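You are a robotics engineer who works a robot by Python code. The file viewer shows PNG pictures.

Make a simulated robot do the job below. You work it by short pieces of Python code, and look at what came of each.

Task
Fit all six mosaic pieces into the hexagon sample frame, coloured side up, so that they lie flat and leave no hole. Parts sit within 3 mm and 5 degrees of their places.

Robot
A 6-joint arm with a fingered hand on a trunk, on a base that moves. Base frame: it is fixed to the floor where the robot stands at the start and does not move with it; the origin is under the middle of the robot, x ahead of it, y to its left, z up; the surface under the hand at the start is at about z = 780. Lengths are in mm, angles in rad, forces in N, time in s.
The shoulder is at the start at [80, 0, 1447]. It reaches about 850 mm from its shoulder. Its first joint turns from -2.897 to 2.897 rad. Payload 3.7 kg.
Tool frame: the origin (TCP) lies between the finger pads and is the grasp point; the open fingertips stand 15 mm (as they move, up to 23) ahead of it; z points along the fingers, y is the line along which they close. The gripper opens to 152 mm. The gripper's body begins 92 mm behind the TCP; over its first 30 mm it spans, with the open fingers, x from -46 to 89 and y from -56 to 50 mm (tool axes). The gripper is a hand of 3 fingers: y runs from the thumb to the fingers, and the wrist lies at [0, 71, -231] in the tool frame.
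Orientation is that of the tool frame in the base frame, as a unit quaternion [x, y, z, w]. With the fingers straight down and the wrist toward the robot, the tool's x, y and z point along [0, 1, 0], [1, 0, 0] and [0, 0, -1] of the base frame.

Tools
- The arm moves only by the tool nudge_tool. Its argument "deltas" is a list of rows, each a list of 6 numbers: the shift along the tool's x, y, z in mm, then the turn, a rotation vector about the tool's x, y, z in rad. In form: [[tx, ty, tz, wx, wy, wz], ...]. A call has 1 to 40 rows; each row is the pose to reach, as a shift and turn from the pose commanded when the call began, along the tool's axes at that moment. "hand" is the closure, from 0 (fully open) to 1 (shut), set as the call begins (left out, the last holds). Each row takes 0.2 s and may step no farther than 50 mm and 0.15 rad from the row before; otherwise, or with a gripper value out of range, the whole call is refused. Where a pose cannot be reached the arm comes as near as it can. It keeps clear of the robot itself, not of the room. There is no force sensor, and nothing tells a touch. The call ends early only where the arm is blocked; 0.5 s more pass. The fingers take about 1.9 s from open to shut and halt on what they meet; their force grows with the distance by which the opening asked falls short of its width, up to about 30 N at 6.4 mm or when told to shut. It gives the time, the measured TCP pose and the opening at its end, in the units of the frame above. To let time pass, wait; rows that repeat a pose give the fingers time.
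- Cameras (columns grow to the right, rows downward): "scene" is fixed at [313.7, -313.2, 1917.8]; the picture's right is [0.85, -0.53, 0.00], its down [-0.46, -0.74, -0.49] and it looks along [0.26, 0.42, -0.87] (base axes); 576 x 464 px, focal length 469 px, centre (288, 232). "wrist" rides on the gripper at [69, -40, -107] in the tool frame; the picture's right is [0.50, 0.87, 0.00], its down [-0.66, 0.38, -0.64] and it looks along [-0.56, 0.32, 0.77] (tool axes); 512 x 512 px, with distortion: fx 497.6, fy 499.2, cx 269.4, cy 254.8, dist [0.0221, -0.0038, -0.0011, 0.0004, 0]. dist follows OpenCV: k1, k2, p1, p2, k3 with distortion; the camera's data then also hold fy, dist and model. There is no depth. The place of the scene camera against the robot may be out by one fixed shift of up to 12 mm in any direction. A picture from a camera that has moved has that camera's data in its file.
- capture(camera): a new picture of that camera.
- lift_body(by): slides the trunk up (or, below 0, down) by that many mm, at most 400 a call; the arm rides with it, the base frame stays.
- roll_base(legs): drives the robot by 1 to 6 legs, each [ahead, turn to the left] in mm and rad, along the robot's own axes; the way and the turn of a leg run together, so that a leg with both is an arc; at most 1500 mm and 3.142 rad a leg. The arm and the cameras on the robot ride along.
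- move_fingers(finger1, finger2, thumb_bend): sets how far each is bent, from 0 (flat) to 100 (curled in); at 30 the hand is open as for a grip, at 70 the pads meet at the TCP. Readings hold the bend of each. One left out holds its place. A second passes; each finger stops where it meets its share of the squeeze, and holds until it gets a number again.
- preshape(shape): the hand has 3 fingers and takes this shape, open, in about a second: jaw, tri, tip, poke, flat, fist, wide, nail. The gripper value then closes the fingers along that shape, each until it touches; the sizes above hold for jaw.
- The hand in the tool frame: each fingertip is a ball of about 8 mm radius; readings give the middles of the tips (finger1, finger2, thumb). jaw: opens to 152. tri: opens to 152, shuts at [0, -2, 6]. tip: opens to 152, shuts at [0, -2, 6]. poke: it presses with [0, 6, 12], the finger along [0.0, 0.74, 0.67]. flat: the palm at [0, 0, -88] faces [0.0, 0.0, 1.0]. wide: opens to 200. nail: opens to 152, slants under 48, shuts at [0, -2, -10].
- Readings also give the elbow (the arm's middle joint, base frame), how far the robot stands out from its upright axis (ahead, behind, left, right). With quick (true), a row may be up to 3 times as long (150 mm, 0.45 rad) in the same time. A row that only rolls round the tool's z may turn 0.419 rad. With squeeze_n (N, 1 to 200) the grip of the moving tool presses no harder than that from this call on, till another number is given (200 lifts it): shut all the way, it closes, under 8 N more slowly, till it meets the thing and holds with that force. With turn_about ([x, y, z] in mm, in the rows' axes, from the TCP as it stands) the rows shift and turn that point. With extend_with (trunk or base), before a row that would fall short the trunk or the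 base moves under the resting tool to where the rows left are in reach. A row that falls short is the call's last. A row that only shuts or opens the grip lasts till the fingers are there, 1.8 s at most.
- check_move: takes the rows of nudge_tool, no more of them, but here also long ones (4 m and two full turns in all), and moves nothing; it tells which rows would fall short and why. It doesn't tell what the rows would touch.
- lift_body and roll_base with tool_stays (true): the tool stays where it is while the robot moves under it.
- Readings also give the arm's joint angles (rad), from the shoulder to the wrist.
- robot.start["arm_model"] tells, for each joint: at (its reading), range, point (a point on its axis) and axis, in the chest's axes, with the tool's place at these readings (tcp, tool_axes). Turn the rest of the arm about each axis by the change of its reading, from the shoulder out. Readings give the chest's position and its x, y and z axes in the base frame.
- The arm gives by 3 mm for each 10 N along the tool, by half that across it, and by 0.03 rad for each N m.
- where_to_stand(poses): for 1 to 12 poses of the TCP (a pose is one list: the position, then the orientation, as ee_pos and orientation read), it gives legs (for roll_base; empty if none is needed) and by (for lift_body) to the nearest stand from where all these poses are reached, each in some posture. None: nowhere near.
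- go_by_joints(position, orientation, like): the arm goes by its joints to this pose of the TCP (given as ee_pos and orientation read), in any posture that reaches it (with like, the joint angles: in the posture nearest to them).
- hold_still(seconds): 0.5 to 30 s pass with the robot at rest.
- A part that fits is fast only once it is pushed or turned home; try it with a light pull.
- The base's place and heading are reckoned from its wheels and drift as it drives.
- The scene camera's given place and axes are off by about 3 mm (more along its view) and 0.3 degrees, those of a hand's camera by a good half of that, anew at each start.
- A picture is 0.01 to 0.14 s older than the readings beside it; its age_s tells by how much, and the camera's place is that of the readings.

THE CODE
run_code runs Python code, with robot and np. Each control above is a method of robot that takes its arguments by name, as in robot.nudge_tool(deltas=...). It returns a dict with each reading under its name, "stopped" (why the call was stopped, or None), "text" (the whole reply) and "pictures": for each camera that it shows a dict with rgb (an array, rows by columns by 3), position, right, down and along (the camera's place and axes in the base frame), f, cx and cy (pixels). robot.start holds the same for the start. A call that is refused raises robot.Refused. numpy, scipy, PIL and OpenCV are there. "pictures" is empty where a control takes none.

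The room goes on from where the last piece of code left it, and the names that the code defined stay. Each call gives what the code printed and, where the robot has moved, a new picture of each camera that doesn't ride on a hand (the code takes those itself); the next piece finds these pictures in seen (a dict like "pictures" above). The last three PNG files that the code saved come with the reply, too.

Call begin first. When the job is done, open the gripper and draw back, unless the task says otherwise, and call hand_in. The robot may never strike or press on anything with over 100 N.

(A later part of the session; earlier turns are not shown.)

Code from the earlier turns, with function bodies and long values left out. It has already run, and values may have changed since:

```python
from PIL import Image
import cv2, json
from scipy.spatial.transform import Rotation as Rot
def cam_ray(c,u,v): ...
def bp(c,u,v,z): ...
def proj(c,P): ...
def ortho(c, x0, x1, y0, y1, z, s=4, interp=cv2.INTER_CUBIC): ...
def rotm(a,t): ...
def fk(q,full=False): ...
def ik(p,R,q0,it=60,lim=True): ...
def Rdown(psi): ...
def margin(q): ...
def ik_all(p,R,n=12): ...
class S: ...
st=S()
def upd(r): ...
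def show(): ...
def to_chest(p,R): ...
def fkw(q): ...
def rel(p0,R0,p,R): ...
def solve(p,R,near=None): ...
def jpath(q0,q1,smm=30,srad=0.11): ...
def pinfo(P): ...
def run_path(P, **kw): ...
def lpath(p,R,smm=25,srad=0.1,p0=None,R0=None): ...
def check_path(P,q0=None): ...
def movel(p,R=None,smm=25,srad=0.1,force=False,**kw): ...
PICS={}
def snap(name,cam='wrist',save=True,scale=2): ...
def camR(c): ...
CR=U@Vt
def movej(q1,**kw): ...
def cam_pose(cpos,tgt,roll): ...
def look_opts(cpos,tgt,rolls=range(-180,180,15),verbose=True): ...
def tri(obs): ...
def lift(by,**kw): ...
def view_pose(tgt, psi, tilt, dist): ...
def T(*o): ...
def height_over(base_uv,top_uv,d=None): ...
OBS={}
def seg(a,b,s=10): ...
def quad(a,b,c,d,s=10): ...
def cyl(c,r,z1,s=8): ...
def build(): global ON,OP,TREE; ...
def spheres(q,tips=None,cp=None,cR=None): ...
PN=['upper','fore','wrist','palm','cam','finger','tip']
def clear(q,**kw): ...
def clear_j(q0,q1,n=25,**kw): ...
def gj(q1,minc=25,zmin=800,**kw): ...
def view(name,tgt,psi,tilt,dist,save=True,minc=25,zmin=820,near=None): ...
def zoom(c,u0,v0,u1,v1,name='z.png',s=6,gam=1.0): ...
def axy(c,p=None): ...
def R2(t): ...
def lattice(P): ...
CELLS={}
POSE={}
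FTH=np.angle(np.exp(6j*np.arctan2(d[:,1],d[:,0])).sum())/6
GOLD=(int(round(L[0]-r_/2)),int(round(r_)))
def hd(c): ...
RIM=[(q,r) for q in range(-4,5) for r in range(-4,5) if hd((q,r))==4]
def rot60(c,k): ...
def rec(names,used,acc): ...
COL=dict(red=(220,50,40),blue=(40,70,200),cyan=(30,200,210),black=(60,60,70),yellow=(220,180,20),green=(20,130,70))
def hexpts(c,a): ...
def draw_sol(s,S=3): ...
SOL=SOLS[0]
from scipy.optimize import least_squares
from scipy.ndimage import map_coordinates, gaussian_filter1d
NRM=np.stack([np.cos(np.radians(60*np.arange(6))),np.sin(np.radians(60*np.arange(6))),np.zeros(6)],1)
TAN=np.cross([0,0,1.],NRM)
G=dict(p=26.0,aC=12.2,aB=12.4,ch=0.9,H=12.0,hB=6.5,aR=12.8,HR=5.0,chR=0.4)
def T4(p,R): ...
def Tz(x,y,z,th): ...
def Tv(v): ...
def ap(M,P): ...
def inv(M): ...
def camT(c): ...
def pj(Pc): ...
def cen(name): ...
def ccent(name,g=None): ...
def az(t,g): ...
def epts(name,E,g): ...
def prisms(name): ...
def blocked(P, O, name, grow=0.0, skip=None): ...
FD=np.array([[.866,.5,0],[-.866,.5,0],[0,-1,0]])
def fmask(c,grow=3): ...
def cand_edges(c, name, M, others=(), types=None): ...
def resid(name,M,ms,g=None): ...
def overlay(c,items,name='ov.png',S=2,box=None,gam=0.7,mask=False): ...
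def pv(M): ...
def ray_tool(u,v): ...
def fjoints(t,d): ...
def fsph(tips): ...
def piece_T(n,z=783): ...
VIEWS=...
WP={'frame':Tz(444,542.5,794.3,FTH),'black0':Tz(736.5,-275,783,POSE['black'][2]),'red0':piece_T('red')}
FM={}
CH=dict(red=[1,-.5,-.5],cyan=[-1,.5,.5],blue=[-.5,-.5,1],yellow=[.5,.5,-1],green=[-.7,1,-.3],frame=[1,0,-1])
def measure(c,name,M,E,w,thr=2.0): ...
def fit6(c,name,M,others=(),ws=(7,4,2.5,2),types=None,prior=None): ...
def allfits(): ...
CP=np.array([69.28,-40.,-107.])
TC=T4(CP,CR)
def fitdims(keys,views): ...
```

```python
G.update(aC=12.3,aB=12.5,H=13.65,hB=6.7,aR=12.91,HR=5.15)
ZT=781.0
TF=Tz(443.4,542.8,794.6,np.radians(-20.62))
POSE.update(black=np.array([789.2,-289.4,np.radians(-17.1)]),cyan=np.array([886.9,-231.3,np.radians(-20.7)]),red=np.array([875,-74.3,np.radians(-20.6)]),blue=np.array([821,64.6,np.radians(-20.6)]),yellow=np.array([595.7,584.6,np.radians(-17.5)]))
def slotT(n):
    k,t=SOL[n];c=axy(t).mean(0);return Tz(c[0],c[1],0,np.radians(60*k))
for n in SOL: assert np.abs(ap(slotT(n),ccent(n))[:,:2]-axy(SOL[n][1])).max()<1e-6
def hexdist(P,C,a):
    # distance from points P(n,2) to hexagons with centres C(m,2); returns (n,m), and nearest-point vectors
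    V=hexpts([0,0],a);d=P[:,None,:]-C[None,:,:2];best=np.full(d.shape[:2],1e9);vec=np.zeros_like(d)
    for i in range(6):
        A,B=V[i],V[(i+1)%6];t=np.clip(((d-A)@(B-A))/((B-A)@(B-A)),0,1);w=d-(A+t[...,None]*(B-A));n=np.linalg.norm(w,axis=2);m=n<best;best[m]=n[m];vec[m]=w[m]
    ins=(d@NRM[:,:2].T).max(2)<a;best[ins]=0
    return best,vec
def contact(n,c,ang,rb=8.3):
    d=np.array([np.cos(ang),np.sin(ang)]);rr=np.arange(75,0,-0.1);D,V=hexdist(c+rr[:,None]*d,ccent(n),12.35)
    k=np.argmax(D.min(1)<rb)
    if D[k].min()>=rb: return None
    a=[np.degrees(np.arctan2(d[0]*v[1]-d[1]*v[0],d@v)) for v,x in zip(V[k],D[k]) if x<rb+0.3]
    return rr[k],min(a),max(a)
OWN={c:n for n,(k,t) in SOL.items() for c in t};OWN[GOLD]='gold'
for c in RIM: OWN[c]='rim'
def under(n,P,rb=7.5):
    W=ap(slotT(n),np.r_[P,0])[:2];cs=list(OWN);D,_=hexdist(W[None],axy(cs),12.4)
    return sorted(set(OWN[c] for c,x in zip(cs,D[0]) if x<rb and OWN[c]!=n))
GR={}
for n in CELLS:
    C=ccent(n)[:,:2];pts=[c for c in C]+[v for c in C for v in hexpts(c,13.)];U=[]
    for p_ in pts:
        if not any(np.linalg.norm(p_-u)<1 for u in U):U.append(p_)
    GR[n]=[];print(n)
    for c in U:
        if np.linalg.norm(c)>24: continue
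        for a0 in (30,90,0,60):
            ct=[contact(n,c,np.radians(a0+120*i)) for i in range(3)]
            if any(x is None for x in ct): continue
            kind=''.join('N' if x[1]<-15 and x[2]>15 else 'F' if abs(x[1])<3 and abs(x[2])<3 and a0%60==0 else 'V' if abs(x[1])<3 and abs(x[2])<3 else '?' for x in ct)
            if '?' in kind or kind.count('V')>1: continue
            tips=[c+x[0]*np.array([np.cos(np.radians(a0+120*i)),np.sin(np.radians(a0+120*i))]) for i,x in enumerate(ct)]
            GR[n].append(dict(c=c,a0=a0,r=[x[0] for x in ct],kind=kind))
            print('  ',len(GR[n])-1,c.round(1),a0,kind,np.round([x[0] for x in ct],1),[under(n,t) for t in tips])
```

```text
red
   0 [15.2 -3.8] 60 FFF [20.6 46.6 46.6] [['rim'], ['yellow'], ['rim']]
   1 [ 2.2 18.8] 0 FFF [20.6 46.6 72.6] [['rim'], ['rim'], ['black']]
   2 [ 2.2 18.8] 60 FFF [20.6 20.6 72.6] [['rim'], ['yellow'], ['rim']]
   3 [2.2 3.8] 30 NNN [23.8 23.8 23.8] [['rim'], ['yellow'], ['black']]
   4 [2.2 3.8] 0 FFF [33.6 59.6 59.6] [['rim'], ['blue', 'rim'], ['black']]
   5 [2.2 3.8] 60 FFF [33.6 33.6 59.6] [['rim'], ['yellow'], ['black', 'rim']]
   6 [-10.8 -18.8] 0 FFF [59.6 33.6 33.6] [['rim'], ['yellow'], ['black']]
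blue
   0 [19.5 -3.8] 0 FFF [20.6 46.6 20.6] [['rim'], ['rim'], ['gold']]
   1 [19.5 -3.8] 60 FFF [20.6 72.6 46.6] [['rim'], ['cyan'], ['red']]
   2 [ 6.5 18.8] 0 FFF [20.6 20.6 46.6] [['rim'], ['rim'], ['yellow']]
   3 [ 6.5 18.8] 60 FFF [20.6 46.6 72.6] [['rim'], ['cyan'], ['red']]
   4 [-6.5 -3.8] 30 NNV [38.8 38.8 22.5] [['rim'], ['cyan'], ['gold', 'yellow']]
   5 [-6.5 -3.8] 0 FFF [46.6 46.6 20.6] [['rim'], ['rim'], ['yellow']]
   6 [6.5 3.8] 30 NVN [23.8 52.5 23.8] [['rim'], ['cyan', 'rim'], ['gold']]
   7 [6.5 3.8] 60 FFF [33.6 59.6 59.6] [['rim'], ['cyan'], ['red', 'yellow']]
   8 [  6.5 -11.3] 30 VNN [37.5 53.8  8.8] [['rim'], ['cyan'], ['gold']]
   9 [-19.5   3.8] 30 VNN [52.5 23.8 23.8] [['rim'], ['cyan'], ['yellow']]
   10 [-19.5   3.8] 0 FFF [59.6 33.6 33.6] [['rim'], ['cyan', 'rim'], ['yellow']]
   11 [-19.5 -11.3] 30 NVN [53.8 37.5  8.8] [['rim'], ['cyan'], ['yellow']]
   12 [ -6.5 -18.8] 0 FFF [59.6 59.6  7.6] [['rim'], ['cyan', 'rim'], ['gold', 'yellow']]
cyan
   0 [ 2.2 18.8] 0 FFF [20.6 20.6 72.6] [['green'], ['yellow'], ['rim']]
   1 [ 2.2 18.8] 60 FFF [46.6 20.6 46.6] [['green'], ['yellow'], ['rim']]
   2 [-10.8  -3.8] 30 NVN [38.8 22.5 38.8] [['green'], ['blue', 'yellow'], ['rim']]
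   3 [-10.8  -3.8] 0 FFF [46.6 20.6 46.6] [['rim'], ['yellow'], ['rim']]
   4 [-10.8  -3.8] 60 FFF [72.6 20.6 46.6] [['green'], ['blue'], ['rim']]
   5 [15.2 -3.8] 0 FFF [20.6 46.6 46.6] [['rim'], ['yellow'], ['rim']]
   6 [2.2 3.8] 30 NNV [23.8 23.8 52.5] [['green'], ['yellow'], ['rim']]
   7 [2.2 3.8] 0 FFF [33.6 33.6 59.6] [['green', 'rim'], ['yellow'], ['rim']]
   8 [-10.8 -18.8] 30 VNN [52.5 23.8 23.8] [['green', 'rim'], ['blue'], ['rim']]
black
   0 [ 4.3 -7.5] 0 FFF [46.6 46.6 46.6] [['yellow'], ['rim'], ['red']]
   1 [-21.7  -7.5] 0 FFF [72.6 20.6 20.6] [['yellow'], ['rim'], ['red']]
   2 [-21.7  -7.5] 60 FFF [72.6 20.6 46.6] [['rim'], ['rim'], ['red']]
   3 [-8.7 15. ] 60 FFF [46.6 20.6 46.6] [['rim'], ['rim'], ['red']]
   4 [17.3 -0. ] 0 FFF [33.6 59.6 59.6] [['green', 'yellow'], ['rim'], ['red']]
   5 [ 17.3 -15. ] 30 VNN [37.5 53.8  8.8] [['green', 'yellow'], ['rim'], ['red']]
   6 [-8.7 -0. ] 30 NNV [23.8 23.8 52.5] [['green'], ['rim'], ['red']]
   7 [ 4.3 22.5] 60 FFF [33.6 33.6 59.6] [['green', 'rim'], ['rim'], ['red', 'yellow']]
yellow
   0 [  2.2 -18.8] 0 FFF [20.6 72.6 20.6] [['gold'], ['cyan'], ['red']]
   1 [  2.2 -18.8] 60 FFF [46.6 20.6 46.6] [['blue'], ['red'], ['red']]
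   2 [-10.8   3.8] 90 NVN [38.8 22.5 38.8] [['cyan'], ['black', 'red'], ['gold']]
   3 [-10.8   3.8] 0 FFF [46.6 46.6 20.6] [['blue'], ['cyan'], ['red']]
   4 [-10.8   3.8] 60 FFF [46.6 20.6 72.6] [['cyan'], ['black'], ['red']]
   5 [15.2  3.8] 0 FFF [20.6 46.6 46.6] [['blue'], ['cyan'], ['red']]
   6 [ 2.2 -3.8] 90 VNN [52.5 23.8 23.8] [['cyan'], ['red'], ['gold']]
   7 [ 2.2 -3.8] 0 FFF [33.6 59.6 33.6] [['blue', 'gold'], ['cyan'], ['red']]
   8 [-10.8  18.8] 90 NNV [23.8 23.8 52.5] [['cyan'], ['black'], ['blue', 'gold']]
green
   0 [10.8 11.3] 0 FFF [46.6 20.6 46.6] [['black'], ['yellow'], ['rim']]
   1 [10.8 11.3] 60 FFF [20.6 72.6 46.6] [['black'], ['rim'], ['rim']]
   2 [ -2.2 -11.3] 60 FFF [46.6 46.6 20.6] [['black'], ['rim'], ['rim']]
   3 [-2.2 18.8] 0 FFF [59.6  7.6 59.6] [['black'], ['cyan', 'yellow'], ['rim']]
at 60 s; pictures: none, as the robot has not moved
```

```python
def spheres(q,tips=None,cp=None,cR=None):
    cp=st.cp if cp is None else cp;cR=st.cR if cR is None else cR
    tips=st.tips if tips is None else tips
    p,R,pts,axs=fk(q,True);out=[]
    def add(a,b,r,n):
        X=seg(a,b,12)@cR.T+cp;out.append(np.c_[X,np.full(len(X),r),np.full(len(X),n)])
    add(pts[1],pts[2],65,0);add(pts[2],pts[4],52,1);add(pts[4],p+R@np.array([0,0,-135.]),48,2);add(p+R@np.array([0,0,-135.]),p+R@np.array([0,0,-115.]),50,3)
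    add(p+R@np.array([45,-26,-135.]),p+R@CP,22,4)
    for t,d in zip(tips,FD):
        t,dj,mj,b=fjoints(t,d)
        add(p+R@b,p+R@mj,15,5);add(p+R@mj,p+R@dj,13,5);add(p+R@dj,p+R@t,9,6)
    return np.vstack(out)
ZG=11.0  # height of the ball centres over the piece's underside
def grasp_T(g,k):
    # tool pose in the piece frame; thumb on ray k
    a=g['a0']+120*k
    r=[g['r'][(k+2)%3],g['r'][(k+1)%3],g['r'][k]]  # finger1, finger2, thumb
    return T4([g['c'][0],g['c'][1],ZG+6],Rdown(a+180)),np.array(r)
def tips_r(r): return FD*np.array(r)[:,None]+[0,0,6]
for k in range(3):
    X,r=grasp_T(GR['blue'][9],k);print(ap(X,tips_r(r)).round(1).tolist())
def reach(M,base,cz,tips,br=None):
    cR=rotm(np.array([0,0,1.]),base[2]);cp=np.array([base[0],base[1],cz]);pc=cR.T@(M[:3,3]-cp);Rc=cR.T@M[:3,:3]
    azi=np.arctan2(pc[1],pc[0]-80);rp=(np.arctan2(Rc[1,1],Rc[0,1])-azi+np.pi)%(2*np.pi)-np.pi
    s=np.sign(rp);q,e=ik(pc,Rc,np.array([-azi,0.6,0,1.2,-0.5*s,-1.4,-rp]),40)
    if e>0.3: return None
    sp=spheres(q,tips,cp,cR);sp=sp[sp[:,4]<5];d,i=TREE.query(sp[:,:3]);d=d-sp[:,3]
    return dict(q=q,m=margin(q),cl=d.min(),rp=np.degrees(rp),cz=cz,base=base)
def best(M,bases,tips,czs=range(1180,1441,40)):
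    b=None
    for base in bases:
        for cz in czs:
            o=reach(M,base,cz,tips)
            if o is None: continue
            o['s']=min(o['m'],(o['q'][3]-0.25),o['cl']/120,0.5)
            if b is None or o['s']>b['s']: b=o
    return b
def fmt(o): return '-' if o is None else 'rp %4d m %.2f el %.2f cl %3d cz %d base %s'%(o['rp'],o['m'],o['q'][3],o['cl'],o['cz'],np.round(o['base'],2).tolist())
for n,gs in dict(black=[0,3,6],red=[0,2],blue=[2,5,9,10],cyan=[3,5],yellow=[3,5,2,6]).items():
    for gi in gs:
        for k in range(3):
            X,r=grasp_T(GR[n][gi],k);a=best(piece_T(n,ZT)@X,[(260,0,0)],tips_r(r));b=best(TF@slotT(n)@X,[(260,0,0)],tips_r(r))
            if a or b: print(n,gi,k,r.round(),'PICK',fmt(a),' | PLACE',fmt(b))
```

```text
[[-19.5, -20.0, 11.0], [-40.1, 15.7, 11.0], [26.0, 30.0, 11.0]]
[[26.0, 30.0, 11.0], [-19.5, -20.0, 11.0], [-40.1, 15.7, 11.0]]
[[-40.1, 15.7, 11.0], [26.0, 30.0, 11.0], [-19.5, -20.0, 11.0]]
black 0 0 [47. 47. 47.] PICK rp -163 m 0.37 el 0.73 cl 145 cz 1380 base [260, 0, 0]  | PLACE rp  135 m 0.51 el 1.32 cl 111 cz 1220 base [260, 0, 0]
black 0 1 [47. 47. 47.] PICK -  | PLACE rp -104 m 0.52 el 0.78 cl 105 cz 1300 base [260, 0, 0]
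black 0 2 [47. 47. 47.] PICK rp   76 m 0.17 el 0.67 cl  84 cz 1220 base [260, 0, 0]  | PLACE -
black 3 0 [47. 21. 47.] PICK rp -105 m 0.52 el 0.89 cl 103 cz 1300 base [260, 0, 0]  | PLACE rp -166 m 0.25 el 0.79 cl 103 cz 1380 base [260, 0, 0]
black 3 2 [21. 47. 47.] PICK rp  134 m 0.61 el 1.27 cl 112 cz 1260 base [260, 0, 0]  | PLACE rp   73 m 0.15 el 0.60 cl 120 cz 1220 base [260, 0, 0]
black 6 0 [53. 24. 24.] PICK rp -134 m 0.51 el 1.35 cl 137 cz 1220 base [260, 0, 0]  | PLACE rp  164 m 0.31 el 0.88 cl 144 cz 1380 base [260, 0, 0]
black 6 1 [24. 53. 24.] PICK -  | PLACE rp  -75 m 0.23 el 0.60 cl 145 cz 1260 base [260, 0, 0]
black 6 2 [24. 24. 53.] PICK rp  105 m 0.53 el 0.85 cl 119 cz 1300 base [260, 0, 0]  | PLACE -
red 0 0 [47. 47. 21.] PICK rp -131 m 0.57 el 0.60 cl -10 cz 1340 base [260, 0, 0]  | PLACE -
red 0 1 [21. 47. 47.] PICK -  | PLACE rp  137 m 0.52 el 1.51 cl  73 cz 1260 base [260, 0, 0]
red 0 2 [47. 21. 47.] PICK rp  108 m 0.48 el 0.52 cl  11 cz 1300 base [260, 0, 0]  | PLACE rp -102 m 0.62 el 0.78 cl 102 cz 1380 base [260, 0, 0]
red 2 0 [73. 21. 21.] PICK rp -134 m 0.70 el 0.73 cl -11 cz 1340 base [260, 0, 0]  | PLACE -
red 2 1 [21. 73. 21.] PICK -  | PLACE rp  140 m 0.53 el 1.55 cl  64 cz 1260 base [260, 0, 0]
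red 2 2 [21. 21. 73.] PICK rp  105 m 0.48 el 0.84 cl  11 cz 1260 base [260, 0, 0]  | PLACE rp  -99 m 0.58 el 0.79 cl  83 cz 1380 base [260, 0, 0]
blue 2 0 [47. 21. 21.] PICK rp  150 m 0.64 el 1.01 cl  38 cz 1380 base [260, 0, 0]  | PLACE -
blue 2 1 [21. 47. 21.] PICK rp  -89 m 0.48 el 0.66 cl   1 cz 1340 base [260, 0, 0]  | PLACE rp  148 m 0.63 el 0.95 cl  49 cz 1340 base [260, 0, 0]
blue 2 2 [21. 21. 47.] PICK -  | PLACE rp  -91 m 0.34 el 0.73 cl  75 cz 1260 base [260, 0, 0]
blue 5 0 [21. 47. 47.] PICK rp  151 m 0.69 el 0.93 cl  50 cz 1420 base [260, 0, 0]  | PLACE -
blue 5 1 [47. 21. 47.] PICK rp  -88 m 0.53 el 0.56 cl  21 cz 1380 base [260, 0, 0]  | PLACE rp  145 m 0.54 el 1.23 cl  60 cz 1260 base [260, 0, 0]
blue 5 2 [47. 47. 21.] PICK rp   31 m 0.03 el 0.45 cl   0 cz 1300 base [260, 0, 0]  | PLACE rp  -94 m 0.37 el 0.76 cl  96 cz 1260 base [260, 0, 0]
blue 9 1 [53. 24. 24.] PICK rp  -59 m 0.03 el 0.87 cl  -2 cz 1300 base [260, 0, 0]  | PLACE rp  175 m 0.00 el 0.63 cl  83 cz 1380 base [260, 0, 0]
blue 9 2 [24. 53. 24.] PICK rp   60 m 0.21 el 0.61 cl  32 cz 1340 base [260, 0, 0]  | PLACE -
blue 10 0 [34. 34. 60.] PICK rp  150 m 0.72 el 0.97 cl  38 cz 1420 base [260, 0, 0]  | PLACE -
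blue 10 1 [60. 34. 34.] PICK rp  -89 m 0.24 el 1.14 cl  26 cz 1300 base [260, 0, 0]  | PLACE rp  145 m 0.50 el 1.23 cl  63 cz 1220 base [260, 0, 0]
blue 10 2 [34. 60. 34.] PICK -  | PLACE rp  -94 m 0.31 el 0.75 cl  86 cz 1220 base [260, 0, 0]
cyan 3 0 [47. 21. 47.] PICK -  | PLACE rp -156 m 0.45 el 0.74 cl  70 cz 1300 base [260, 0, 0]
cyan 5 0 [47. 47. 21.] PICK -  | PLACE rp -157 m 0.41 el 0.66 cl  47 cz 1260 base [260, 0, 0]
yellow 3 0 [21. 47. 47.] PICK -  | PLACE rp   80 m 0.21 el 0.62 cl  87 cz 1220 base [260, 0, 0]
yellow 3 1 [47. 21. 47.] PICK rp -144 m 0.42 el 0.46 cl  40 cz 1180 base [260, 0, 0]  | PLACE rp -159 m 0.47 el 0.68 cl 109 cz 1380 base [260, 0, 0]
yellow 5 0 [47. 47. 21.] PICK -  | PLACE rp   82 m 0.35 el 0.48 cl  73 cz 1260 base [260, 0, 0]
yellow 5 1 [21. 47. 47.] PICK -  | PLACE rp -157 m 0.53 el 0.71 cl 111 cz 1380 base [260, 0, 0]
yellow 2 0 [39. 23. 39.] PICK -  | PLACE rp  170 m 0.16 el 0.73 cl 114 cz 1380 base [260, 0, 0]
yellow 2 1 [39. 39. 23.] PICK -  | PLACE rp  -69 m 0.05 el 0.61 cl 109 cz 1180 base [260, 0, 0]
yellow 6 0 [24. 24. 53.] PICK rp -173 m 0.02 el 0.63 cl  23 cz 1220 base [260, 0, 0]  | PLACE rp  171 m 0.23 el 0.39 cl 101 cz 1420 base [260, 0, 0]
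yellow 6 1 [53. 24. 24.] PICK -  | PLACE rp  -68 m 0.12 el 0.56 cl 113 cz 1220 base [260, 0, 0]
at 60 s; pictures: none, as the robot has not moved
```

```python
for n,gs in dict(cyan=[1,4,6]).items():
    for gi in gs:
        for k in range(3):
            X,r=grasp_T(GR[n][gi],k);a=best(piece_T(n,ZT)@X,[(260,0,0)],tips_r(r),range(1180,1441,20));b=best(TF@slotT(n)@X,[(260,0,0)],tips_r(r))
            if a or b: print(n,gi,k,r.round(),'PICK',fmt(a),' | PLACE',fmt(b))
def draw_grasp(n,gi,k,S=6):
    X,r=grasp_T(GR[n][gi],k);im=np.full((150*S,150*S,3),255,np.uint8)
    px=lambda P:(np.stack([75+P[...,0],75-P[...,1]],-1)*S).astype(np.int32)
    for c in ccent(n): cv2.fillPoly(im,[px(hexpts(c[:2],12.4))],COL[n])
    for t,l in zip(ap(X,tips_r(r)),('1','2','T')):
        cv2.circle(im,tuple(px(t[:2]).tolist()),8*S,(0,120,120),2);cv2.putText(im,l,tuple(px(t[:2]).tolist()),0,1,(0,0,0),2);cv2.line(im,tuple(px(t[:2]).tolist()),tuple(px(X[:2,3]).tolist()),(0,0,0),1)
    cv2.circle(im,(75*S,75*S),5,(255,0,255),-1);return im
Image.fromarray(np.hstack([draw_grasp('cyan',1,0,3),draw_grasp('blue',5,1,3),draw_grasp('green',1,0,3),draw_grasp('green',2,0,3)])).save('g.png')
Image.fromarray(np.hstack([draw_grasp('black',0,0,3),draw_grasp('red',0,2,3),draw_grasp('yellow',3,1,3),draw_grasp('yellow',5,1,3)])).save('g2.png')
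lift(90)
QL=np.array([-1.40,0.197,0,1.969,-0.373,-1.562,-2.654]);QR=QL.copy();QR[0]=0.4
gj(QL);gj(QR,minc=45);show()
```

```text
cyan 1 0 [47. 21. 47.] PICK rp -119 m 0.59 el 0.63 cl -10 cz 1220 base [260, 0, 0]  | PLACE rp  -99 m 0.34 el 0.38 cl  55 cz 1180 base [260, 0, 0]
cyan 1 2 [21. 47. 47.] PICK rp  120 m 0.48 el 0.51 cl  26 cz 1240 base [260, 0, 0]  | PLACE rp  140 m 0.59 el 1.03 cl  86 cz 1180 base [260, 0, 0]
cyan 4 0 [47. 21. 73.] PICK rp -117 m 0.59 el 0.77 cl  10 cz 1220 base [260, 0, 0]  | PLACE rp  -96 m 0.36 el 0.40 cl  59 cz 1180 base [260, 0, 0]
cyan 4 2 [21. 73. 47.] PICK rp  122 m 0.68 el 0.75 cl  48 cz 1240 base [260, 0, 0]  | PLACE rp  143 m 0.54 el 1.07 cl  88 cz 1180 base [260, 0, 0]
cyan 6 0 [53. 24. 24.] PICK rp -148 m 0.60 el 0.78 cl  25 cz 1260 base [260, 0, 0]  | PLACE rp -127 m 0.58 el 0.86 cl  52 cz 1180 base [260, 0, 0]
cyan 6 2 [24. 24. 53.] PICK -  | PLACE rp  112 m 0.51 el 0.63 cl  85 cz 1180 base [260, 0, 0]
clear (np.float64(166.8), 'tip', np.str_('chair')) zmin 1002.8
clear (np.float64(59.9), 'tip', np.str_('post')) zmin 1015.7
t 68.9 p [ 688.6 -194.4 1030.4] psi 122.6 z [ 0.  0. -1.] q [ 0.398  0.199  0.     1.965 -0.374 -1.56  -2.651] chest [ 259.    -1.2 1471.5] base [260.      0.2    -0.003] w 130.9 bend [30.0, 30.0, 30.0]
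at 69 s; pictures: scene, g.png, g2.png
```

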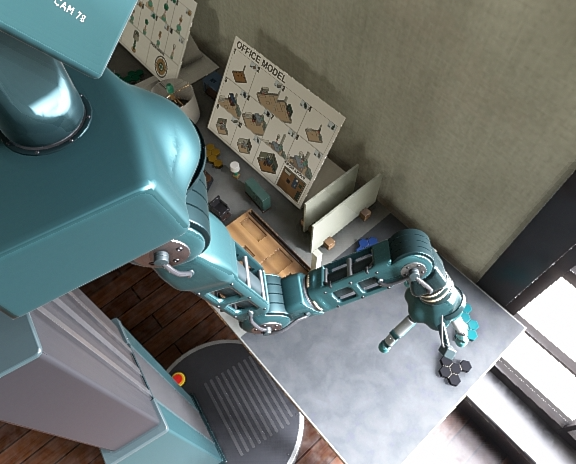

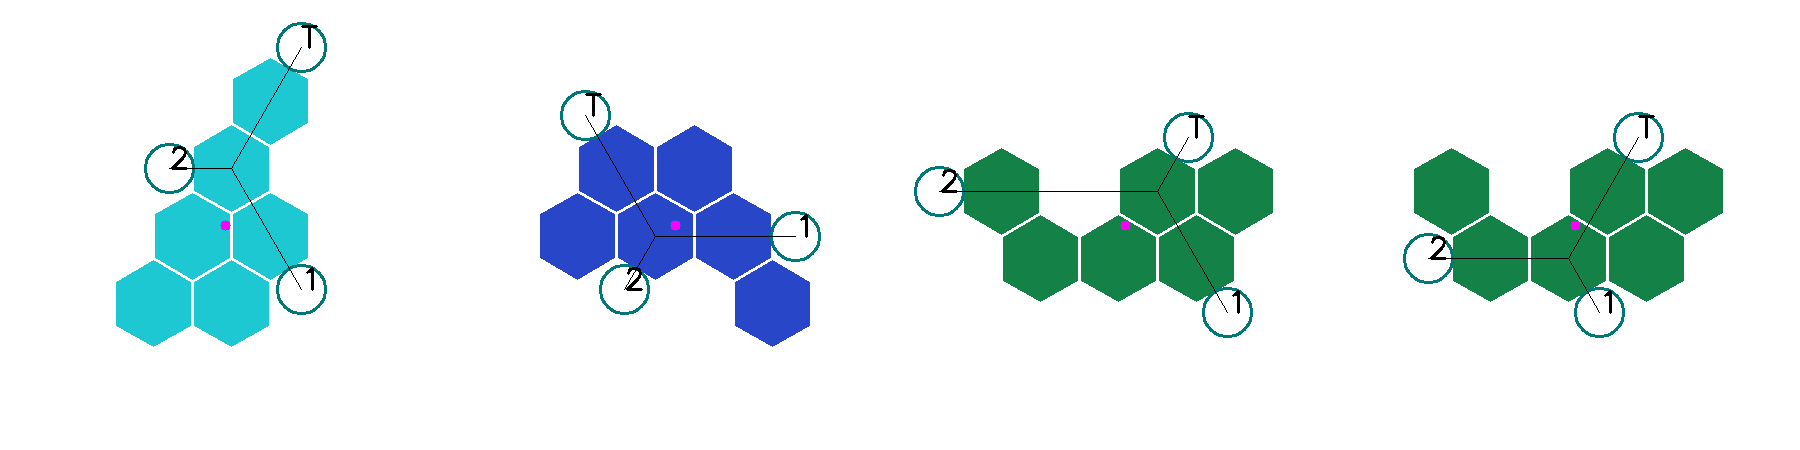

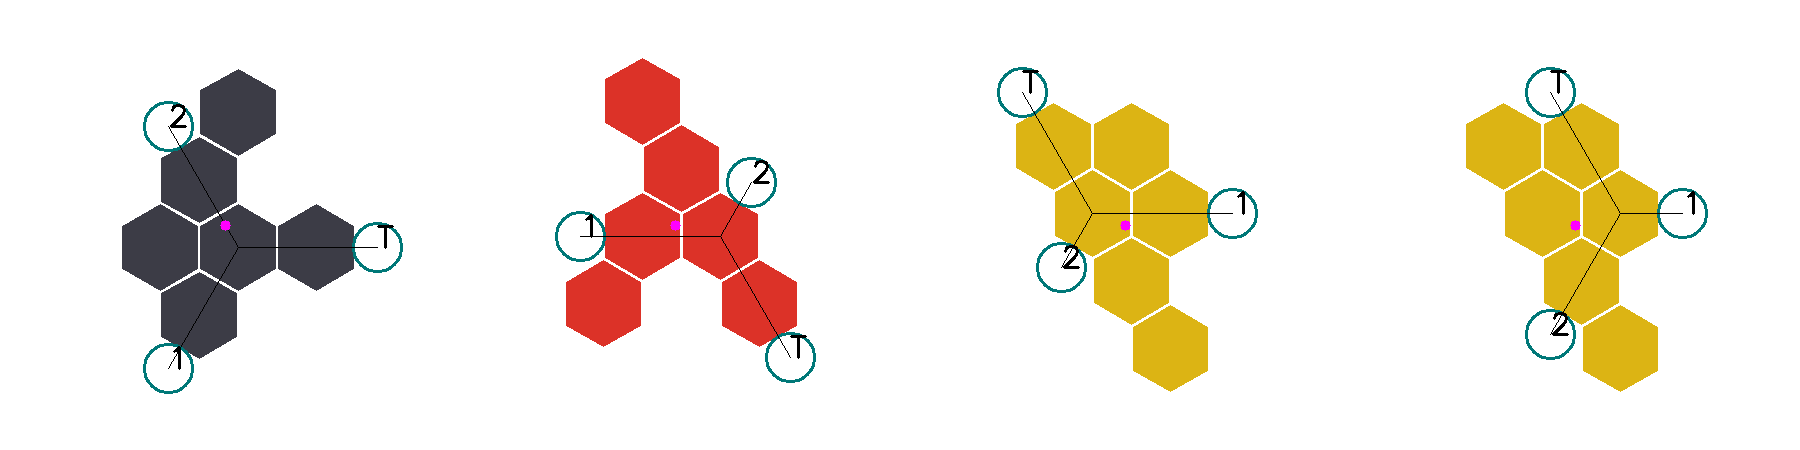

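```python
OBS['backwall']=quad([1018,-420,780],[725,1350,780],[725,1350,1500],[1018,-420,1500],20);build()
def detail(o,tips):
    b=o['base'];sp=spheres(o['q'],tips,np.array([b[0],b[1],o['cz']]),rotm(np.array([0,0,1.]),b[2]));d,i=TREE.query(sp[:,:3]);d=d-sp[:,3]
    return ' '.join('%s:%s %d'%(PN[k],ON[i[sp[:,4]==k][d[sp[:,4]==k].argmin()]],d[sp[:,4]==k].min()) for k in range(7))
for bx in (260,320):
  for n,gi,k in (('cyan',1,2),('blue',5,1),('blue',5,0),('red',0,2),('black',0,0)):
    X,r=grasp_T(GR[n][gi],k);a=best(piece_T(n,ZT)@X,[(bx,0,0)],tips_r(r+6),range(1180,1461,20));b=best(TF@slotT(n)@X,[(bx,0,0)],tips_r(r))
    print(n,gi,k,'PICK',fmt(a),'| PLACE',fmt(b));
    if a: print('    ',detail(a,tips_r(r+6)))
```

```text
cyan 1 2 PICK rp  120 m 0.55 el 0.81 cl  35 cz 1180 base [260, 0, 0] | PLACE rp  140 m 0.59 el 1.03 cl  86 cz 1180 base [260, 0, 0]
     upper:post 79 fore:backwall 35 wrist:backwall 39 palm:backwall 37 cam:backwall 110 finger:backwall 17 tip:backwall 31
blue 5 1 PICK rp  -88 m 0.53 el 0.56 cl  32 cz 1380 base [260, 0, 0] | PLACE rp  145 m 0.54 el 1.23 cl  60 cz 1260 base [260, 0, 0]
     upper:post 131 fore:backwall 70 wrist:wall1 53 palm:wall1 51 cam:backwall 32 finger:wall1 20 tip:wall1 36
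blue 5 0 PICK rp  151 m 0.69 el 0.93 cl  50 cz 1420 base [260, 0, 0] | PLACE -
     upper:post 135 fore:post 51 wrist:wall1 50 palm:wall1 51 cam:backwall 100 finger:wall1 20 tip:wall1 36
red 0 2 PICK rp  108 m 0.48 el 0.52 cl  21 cz 1300 base [260, 0, 0] | PLACE rp -102 m 0.62 el 0.78 cl 102 cz 1380 base [260, 0, 0]
     upper:post 98 fore:backwall 21 wrist:backwall 25 palm:backwall 23 cam:backwall 96 finger:backwall 13 tip:backwall 34
black 0 0 PICK rp -163 m 0.37 el 0.73 cl 153 cz 1380 base [260, 0, 0] | PLACE rp  135 m 0.51 el 1.32 cl 111 cz 1220 base [260, 0, 0]
     upper:post 205 fore:backwall 215 wrist:backwall 155 palm:backwall 153 cam:backwall 177 finger:backwall 130 tip:backwall 145
cyan 1 2 PICK rp  122 m 0.77 el 0.80 cl  35 cz 1320 base [320, 0, 0] | PLACE rp  135 m 0.56 el 1.06 cl  86 cz 1180 base [320, 0, 0]
     upper:post 112 fore:backwall 35 wrist:backwall 39 palm:backwall 37 cam:backwall 110 finger:backwall 17 tip:backwall 31
blue 5 1 PICK rp  -89 m 0.52 el 0.86 cl  32 cz 1420 base [320, 0, 0] | PLACE rp  139 m 0.52 el 1.38 cl  60 cz 1220 base [320, 0, 0]
     upper:post 121 fore:backwall 70 wrist:wall1 53 palm:wall1 51 cam:backwall 32 finger:wall1 20 tip:wall1 36
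blue 5 0 PICK rp  150 m 0.78 el 1.03 cl  50 cz 1460 base [320, 0, 0] | PLACE -
     upper:post 145 fore:post 55 wrist:wall1 50 palm:wall1 51 cam:backwall 100 finger:wall1 20 tip:wall1 36
red 0 2 PICK rp  109 m 0.66 el 0.84 cl  21 cz 1360 base [320, 0, 0] | PLACE rp -109 m 0.52 el 1.10 cl 102 cz 1340 base [320, 0, 0]
     upper:post 88 fore:backwall 21 wrist:backwall 25 palm:backwall 23 cam:backwall 96 finger:backwall 13 tip:backwall 34
black 0 0 PICK rp -159 m 0.50 el 0.86 cl 153 cz 1420 base [320, 0, 0] | PLACE rp  129 m 0.57 el 1.20 cl 112 cz 1260 base [320, 0, 0]
     upper:post 194 fore:post 206 wrist:backwall 155 palm:backwall 153 cam:backwall 177 finger:backwall 130 tip:backwall 145
at 69 s; pictures: none, as the robot has not moved
```

```python
upd(robot.roll_base(legs=[[50,0]]));show()
def bend(r): return float(np.clip(30+(84-r)/1.885,0,100))
def fingers(r):
    upd(robot.move_fingers(finger1=bend(r[0]),finger2=bend(r[1]),thumb_bend=bend(r[2])))
    print('radii',(st.tips*FD).sum(1).round(1),'asked',np.round(r,1),'z',st.tips[:,2])
def up(M,h): M=M.copy();M[2,3]+=h;return M
def goM(M,minc=12,zmin=800):
    q=solve(M[:3,3],M[:3,:3]);assert q is not None;gj(q,minc,zmin)
def toolT(): return T4(st.p,st.R)
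def rowof(D): return np.r_[D[:3,3],Rot.from_matrix(D[:3,:3]).as_rotvec()]
def nudgeD(D,smm=8,srad=0.05,rep=1,**kw):
    v=rowof(D);n=int(max(1,np.ceil(np.linalg.norm(v[:3])/smm),np.ceil(np.linalg.norm(v[3:])/srad)))
    rows=[(v*(i+1)/n).tolist() for i in range(n)]+[v.tolist()]*rep
    return upd(robot.nudge_tool(deltas=rows,**kw))
NP=[0]
def shot(save=False):
    NP[0]+=1;return snap('p%d'%NP[0],save=save)
def locate(c,name,Tw,others=(),ws=(9,6,4,2.5,2),sz=1.0):
    M,ms,rms=fit6(c,name,inv(camT(c))@Tw,others,ws=ws,prior=np.array([8,8,sz,.004,.004,.15]))
    print(name,'world',pv(camT(c)@M),'n',len(ms[0]),'rms %.2f'%rms);return M,ms
cur='cyan';GX,GRr=grasp_T(GR[cur][1],2)
Mg=piece_T(cur,ZT)@GX
fingers(GRr+7)
lift(-70)
q=solve(up(Mg,130)[:3,3],Mg[:3,:3]);print(q);gj(q,12)
lift(-80);show()
c=shot();M,ms=locate(c,cur,piece_T(cur,ZT));overlay(c,[(cur,M,ms)],mask=True);
```

```text
t 70.4 p [ 740.3 -193.5 1029.1] psi 122.5 z [-0.002  0.001 -1.   ] q [ 0.398  0.199  0.     1.965 -0.375 -1.56  -2.653] chest [ 310.8   -1.5 1472.3] base [306.4     1.7    -0.005] w 130.9 bend [30.0, 30.0, 30.0]
radii [30.9 56.  58.9] asked [27.6 53.6 53.6] z [7.6 7.1 7.3]
[ 0.276  0.729  0.     0.92  -0.638 -1.356 -1.966]
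clear (np.float64(15.1), 'finger', np.str_('backwall')) zmin 912.2
t 76.3 p [ 895.2 -211.7  847.2] psi 99.3 z [ 0.002  0.    -1.   ] q [ 0.274  0.723  0.     0.939 -0.637 -1.365 -1.972] chest [ 307.6   -1.4 1321.9] base [306.1     1.7    -0.005] w 58.0 bend [59.0, 46.0, 46.0]
cyan world [ 887.64 -229.7   780.49    0.05    0.07  -20.65] n 18 rms 0.09
at 76 s; pictures: scene, ov.png
```

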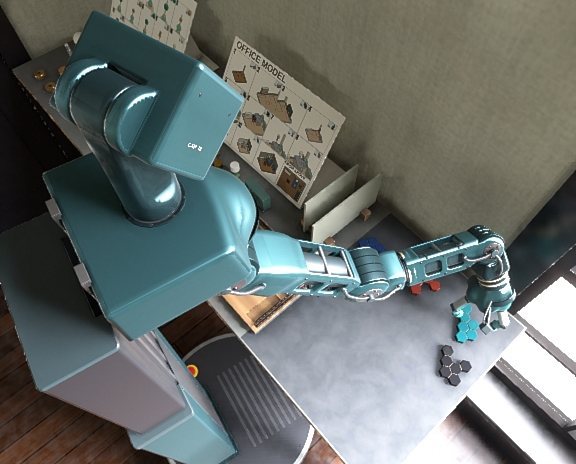

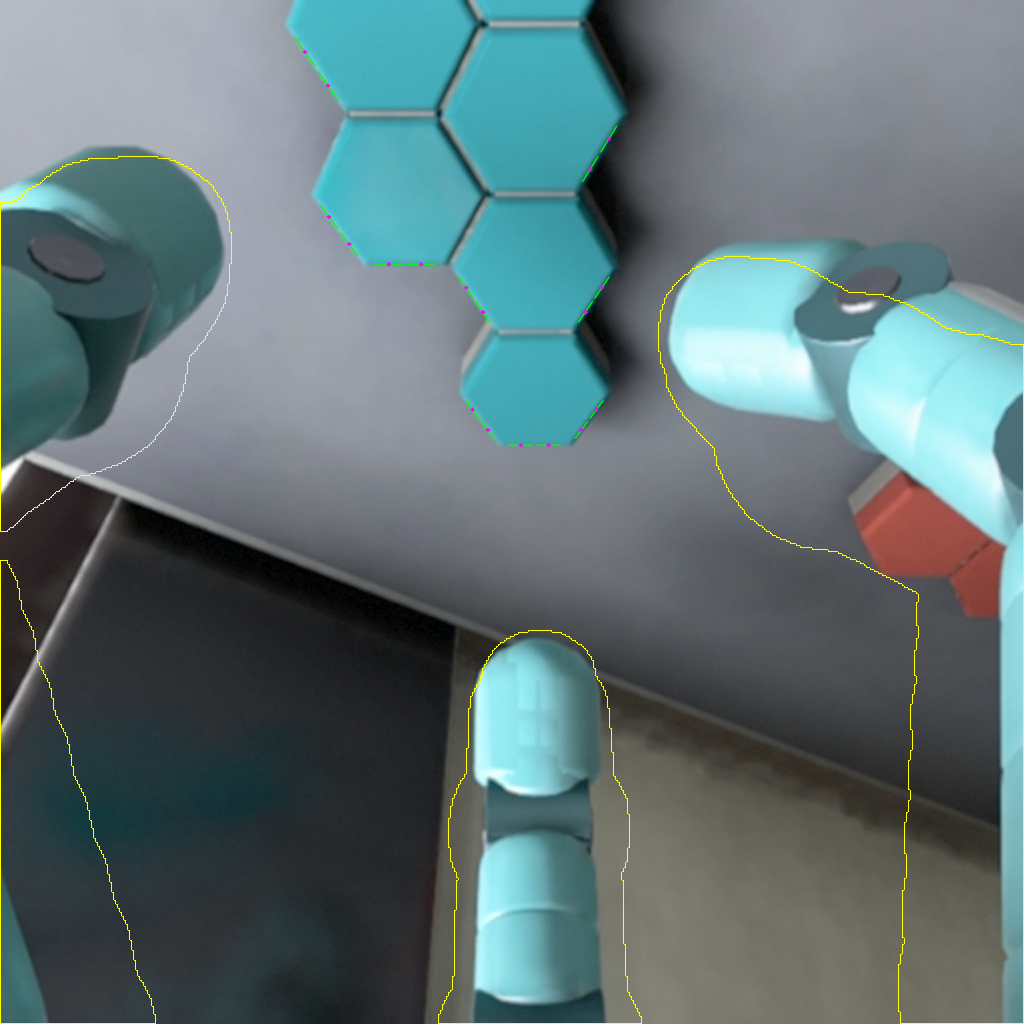

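```python
def fsph(tips):
    out=[]
    for t,d in zip(tips,FD):
        t,dj,mj,b=fjoints(t,d)
        out.append((*t,9.3))
        for x in seg(t+(dj-t)*0.15+d*1.5,dj+d*2,3): out.append((*x,11.8))
        out.append((*(dj+d*3),14.5))
        for x in seg(dj+d*2,mj+d*3,5): out.append((*x,12.5))
        for x in seg(mj+d*3,b+d*6,5): out.append((*x,13))
    return np.array(out)
print((st.tips*FD).sum(1).round(1),st.tips[:,2])
def servo_pick(n,X,h,move=True,ov=False):
    c=shot();M,ms=locate(c,n,piece_T(n,ZT));W=camT(c)@M
    POSE[n]=np.array([W[0,3],W[1,3],np.arctan2(W[1,0],W[0,0])])
    now=inv(M)@inv(TC);E=now@inv(X)
    print('  tool off target (piece frame):',(now[:3,3]-X[:3,3]).round(2),'rot deg',np.degrees(Rot.from_matrix(E[:3,:3]).as_rotvec()).round(2))
    if ov: overlay(c,[(n,M,ms)],mask=False)
    if move: nudgeD(TC@M@up(X,h))
    return c,M,ms
servo_pick(cur,GX,20);servo_pick(cur,GX,20);c,M,ms=servo_pick(cur,GX,20,False,True);show()
```

```text
[29.2 54.3 54.8] [6.  4.9 5.8]
cyan world [ 887.66 -229.7   780.44    0.03    0.06  -20.64] n 18 rms 0.09
  tool off target (piece frame): [-0.93  0.56 49.66] rot deg [ 0.14 -0.15 -0.03]
cyan world [ 886.56 -228.8   781.36    0.05    0.15  -20.7 ] n 22 rms 0.13
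  tool off target (piece frame): [ 0.67 -0.41 18.94] rot deg [0.23 0.07 0.01]
cyan world [ 887.26 -229.67  780.63    0.03    0.11  -20.67] n 20 rms 0.10
  tool off target (piece frame): [-0.3   0.29 20.16] rot deg [-0.25  0.17  0.01]
t 78.4 p [ 894.2 -213.1  818.5] psi 99.3 z [-0.005 -0.006 -1.   ] q [ 0.272  0.745  0.     0.782 -0.667 -1.264 -1.888] chest [ 307.8   -1.4 1321.9] base [306.1     1.7    -0.005] w 58.0 bend [59.0, 46.0, 46.0]
at 78 s; pictures: scene, ov.png
```

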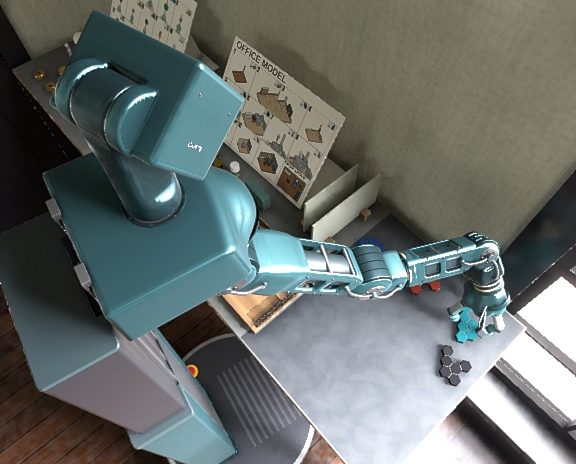

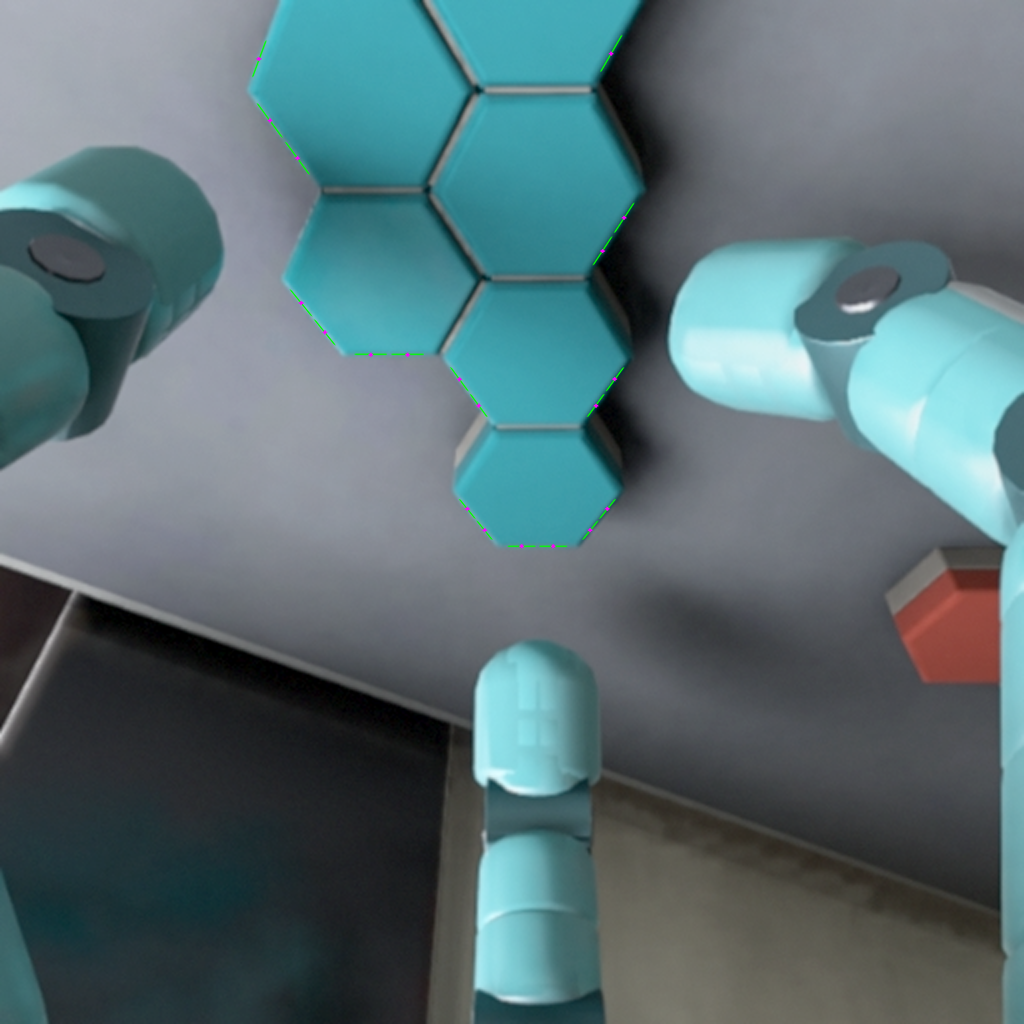

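```python
servo_pick(cur,GX,0);c,M,ms=servo_pick(cur,GX,0,False,True);show()
```

```text
cyan world [ 887.27 -229.66  780.62    0.02    0.12  -20.67] n 20 rms 0.11
  tool off target (piece frame): [-0.29  0.28 20.17] rot deg [-0.25  0.18  0.01]
cyan world [ 887.38 -229.54  781.62   -0.09    0.09  -20.68] n 24 rms 0.22
  tool off target (piece frame): [-0.27  0.49 -0.72] rot deg [ 0.2   0.1  -0.01]
t 79.4 p [ 894.6 -214.1  797.5] psi 99.2 z [ 0.002  0.002 -1.   ] q [ 0.276  0.77   0.     0.654 -0.681 -1.178 -1.822] chest [ 307.8   -1.5 1321.9] base [306.1     1.7    -0.005] w 58.0 bend [59.0, 46.0, 46.0]
at 79 s; pictures: scene, ov.png
```

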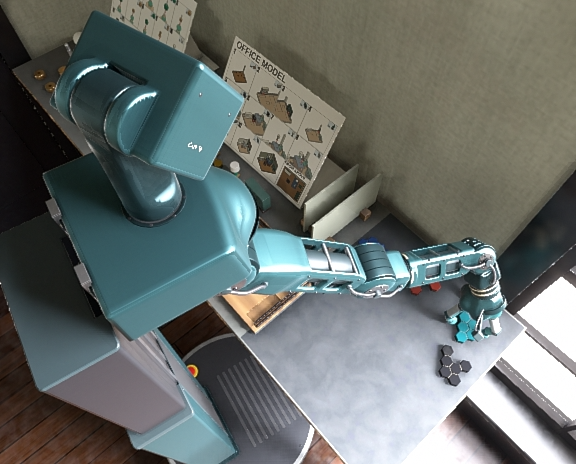

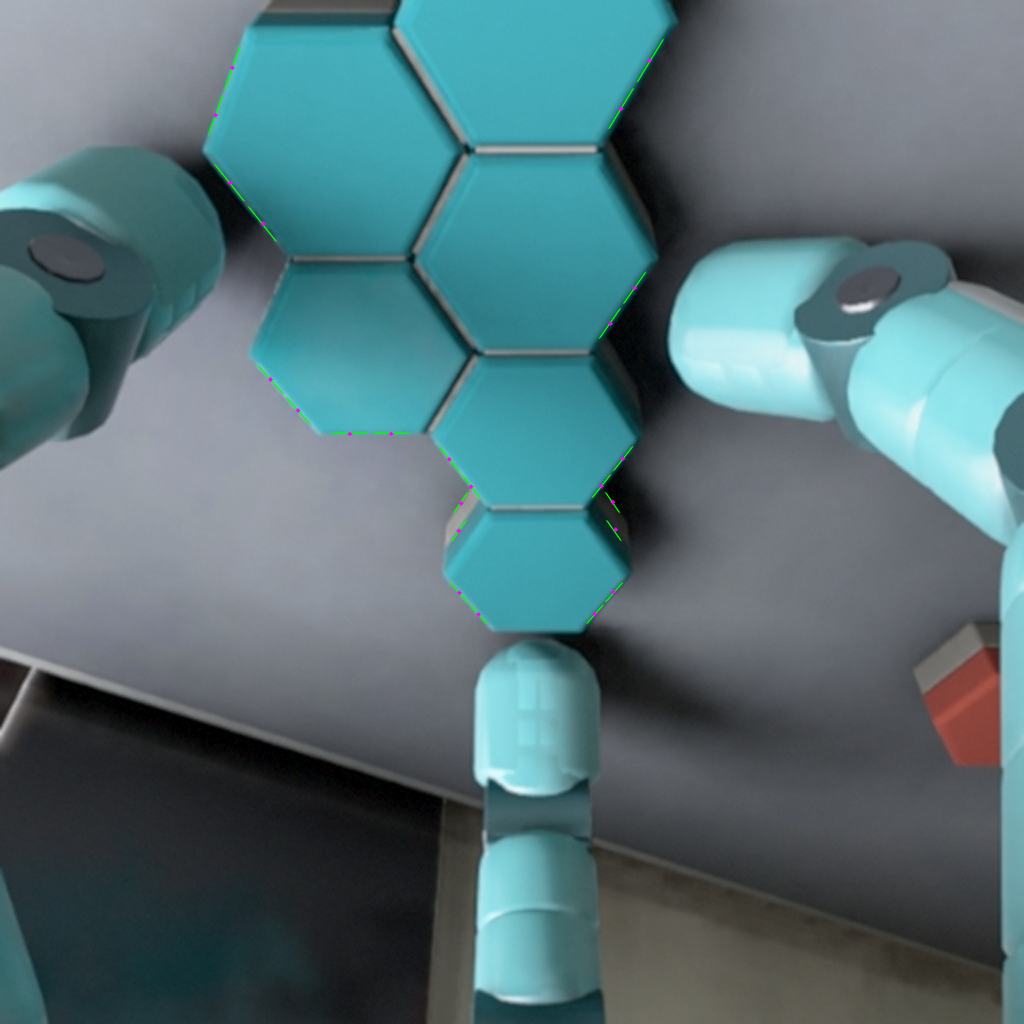

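```python
upd(robot.nudge_tool(deltas=[[0,0,0,0,0,0]],squeeze_n=12))
fingers(GRr+2)
fingers(GRr-8)
upd(robot.hold_still(seconds=0.6));print((st.tips*FD).sum(1).round(1),st.tips[:,2],st.r['bend'],st.r['gripper_width'])
c,M,ms=servo_pick(cur,GX,0,False,True);show()
```

```text
radii [22.2 49.8 50.8] asked [22.6 48.6 48.6] z [6.1 5.7 5.9]
radii [21.9 46.3 39.9] asked [12.6 38.6 38.6] z [8.8 7.  6.1]
[21.9 46.3 39.9] [8.8 7.  6.1] [62.0, 50.0, 54.0] 38.7
cyan world [ 885.64 -229.59  782.24   -0.03   -0.04  -20.78] n 7 rms 0.23
  tool off target (piece frame): [ 2.1   0.72 -0.06] rot deg [0.12 0.16 0.11]
t 82.3 p [ 894.8 -213.   799.6] psi 99.3 z [-0.     0.004 -1.   ] q [ 0.276  0.77   0.     0.656 -0.679 -1.18  -1.826] chest [ 307.5   -1.5 1321.9] base [306.1     1.7    -0.005] w 38.7 bend [62.0, 50.0, 54.0]
at 82 s; pictures: scene, ov.png
```

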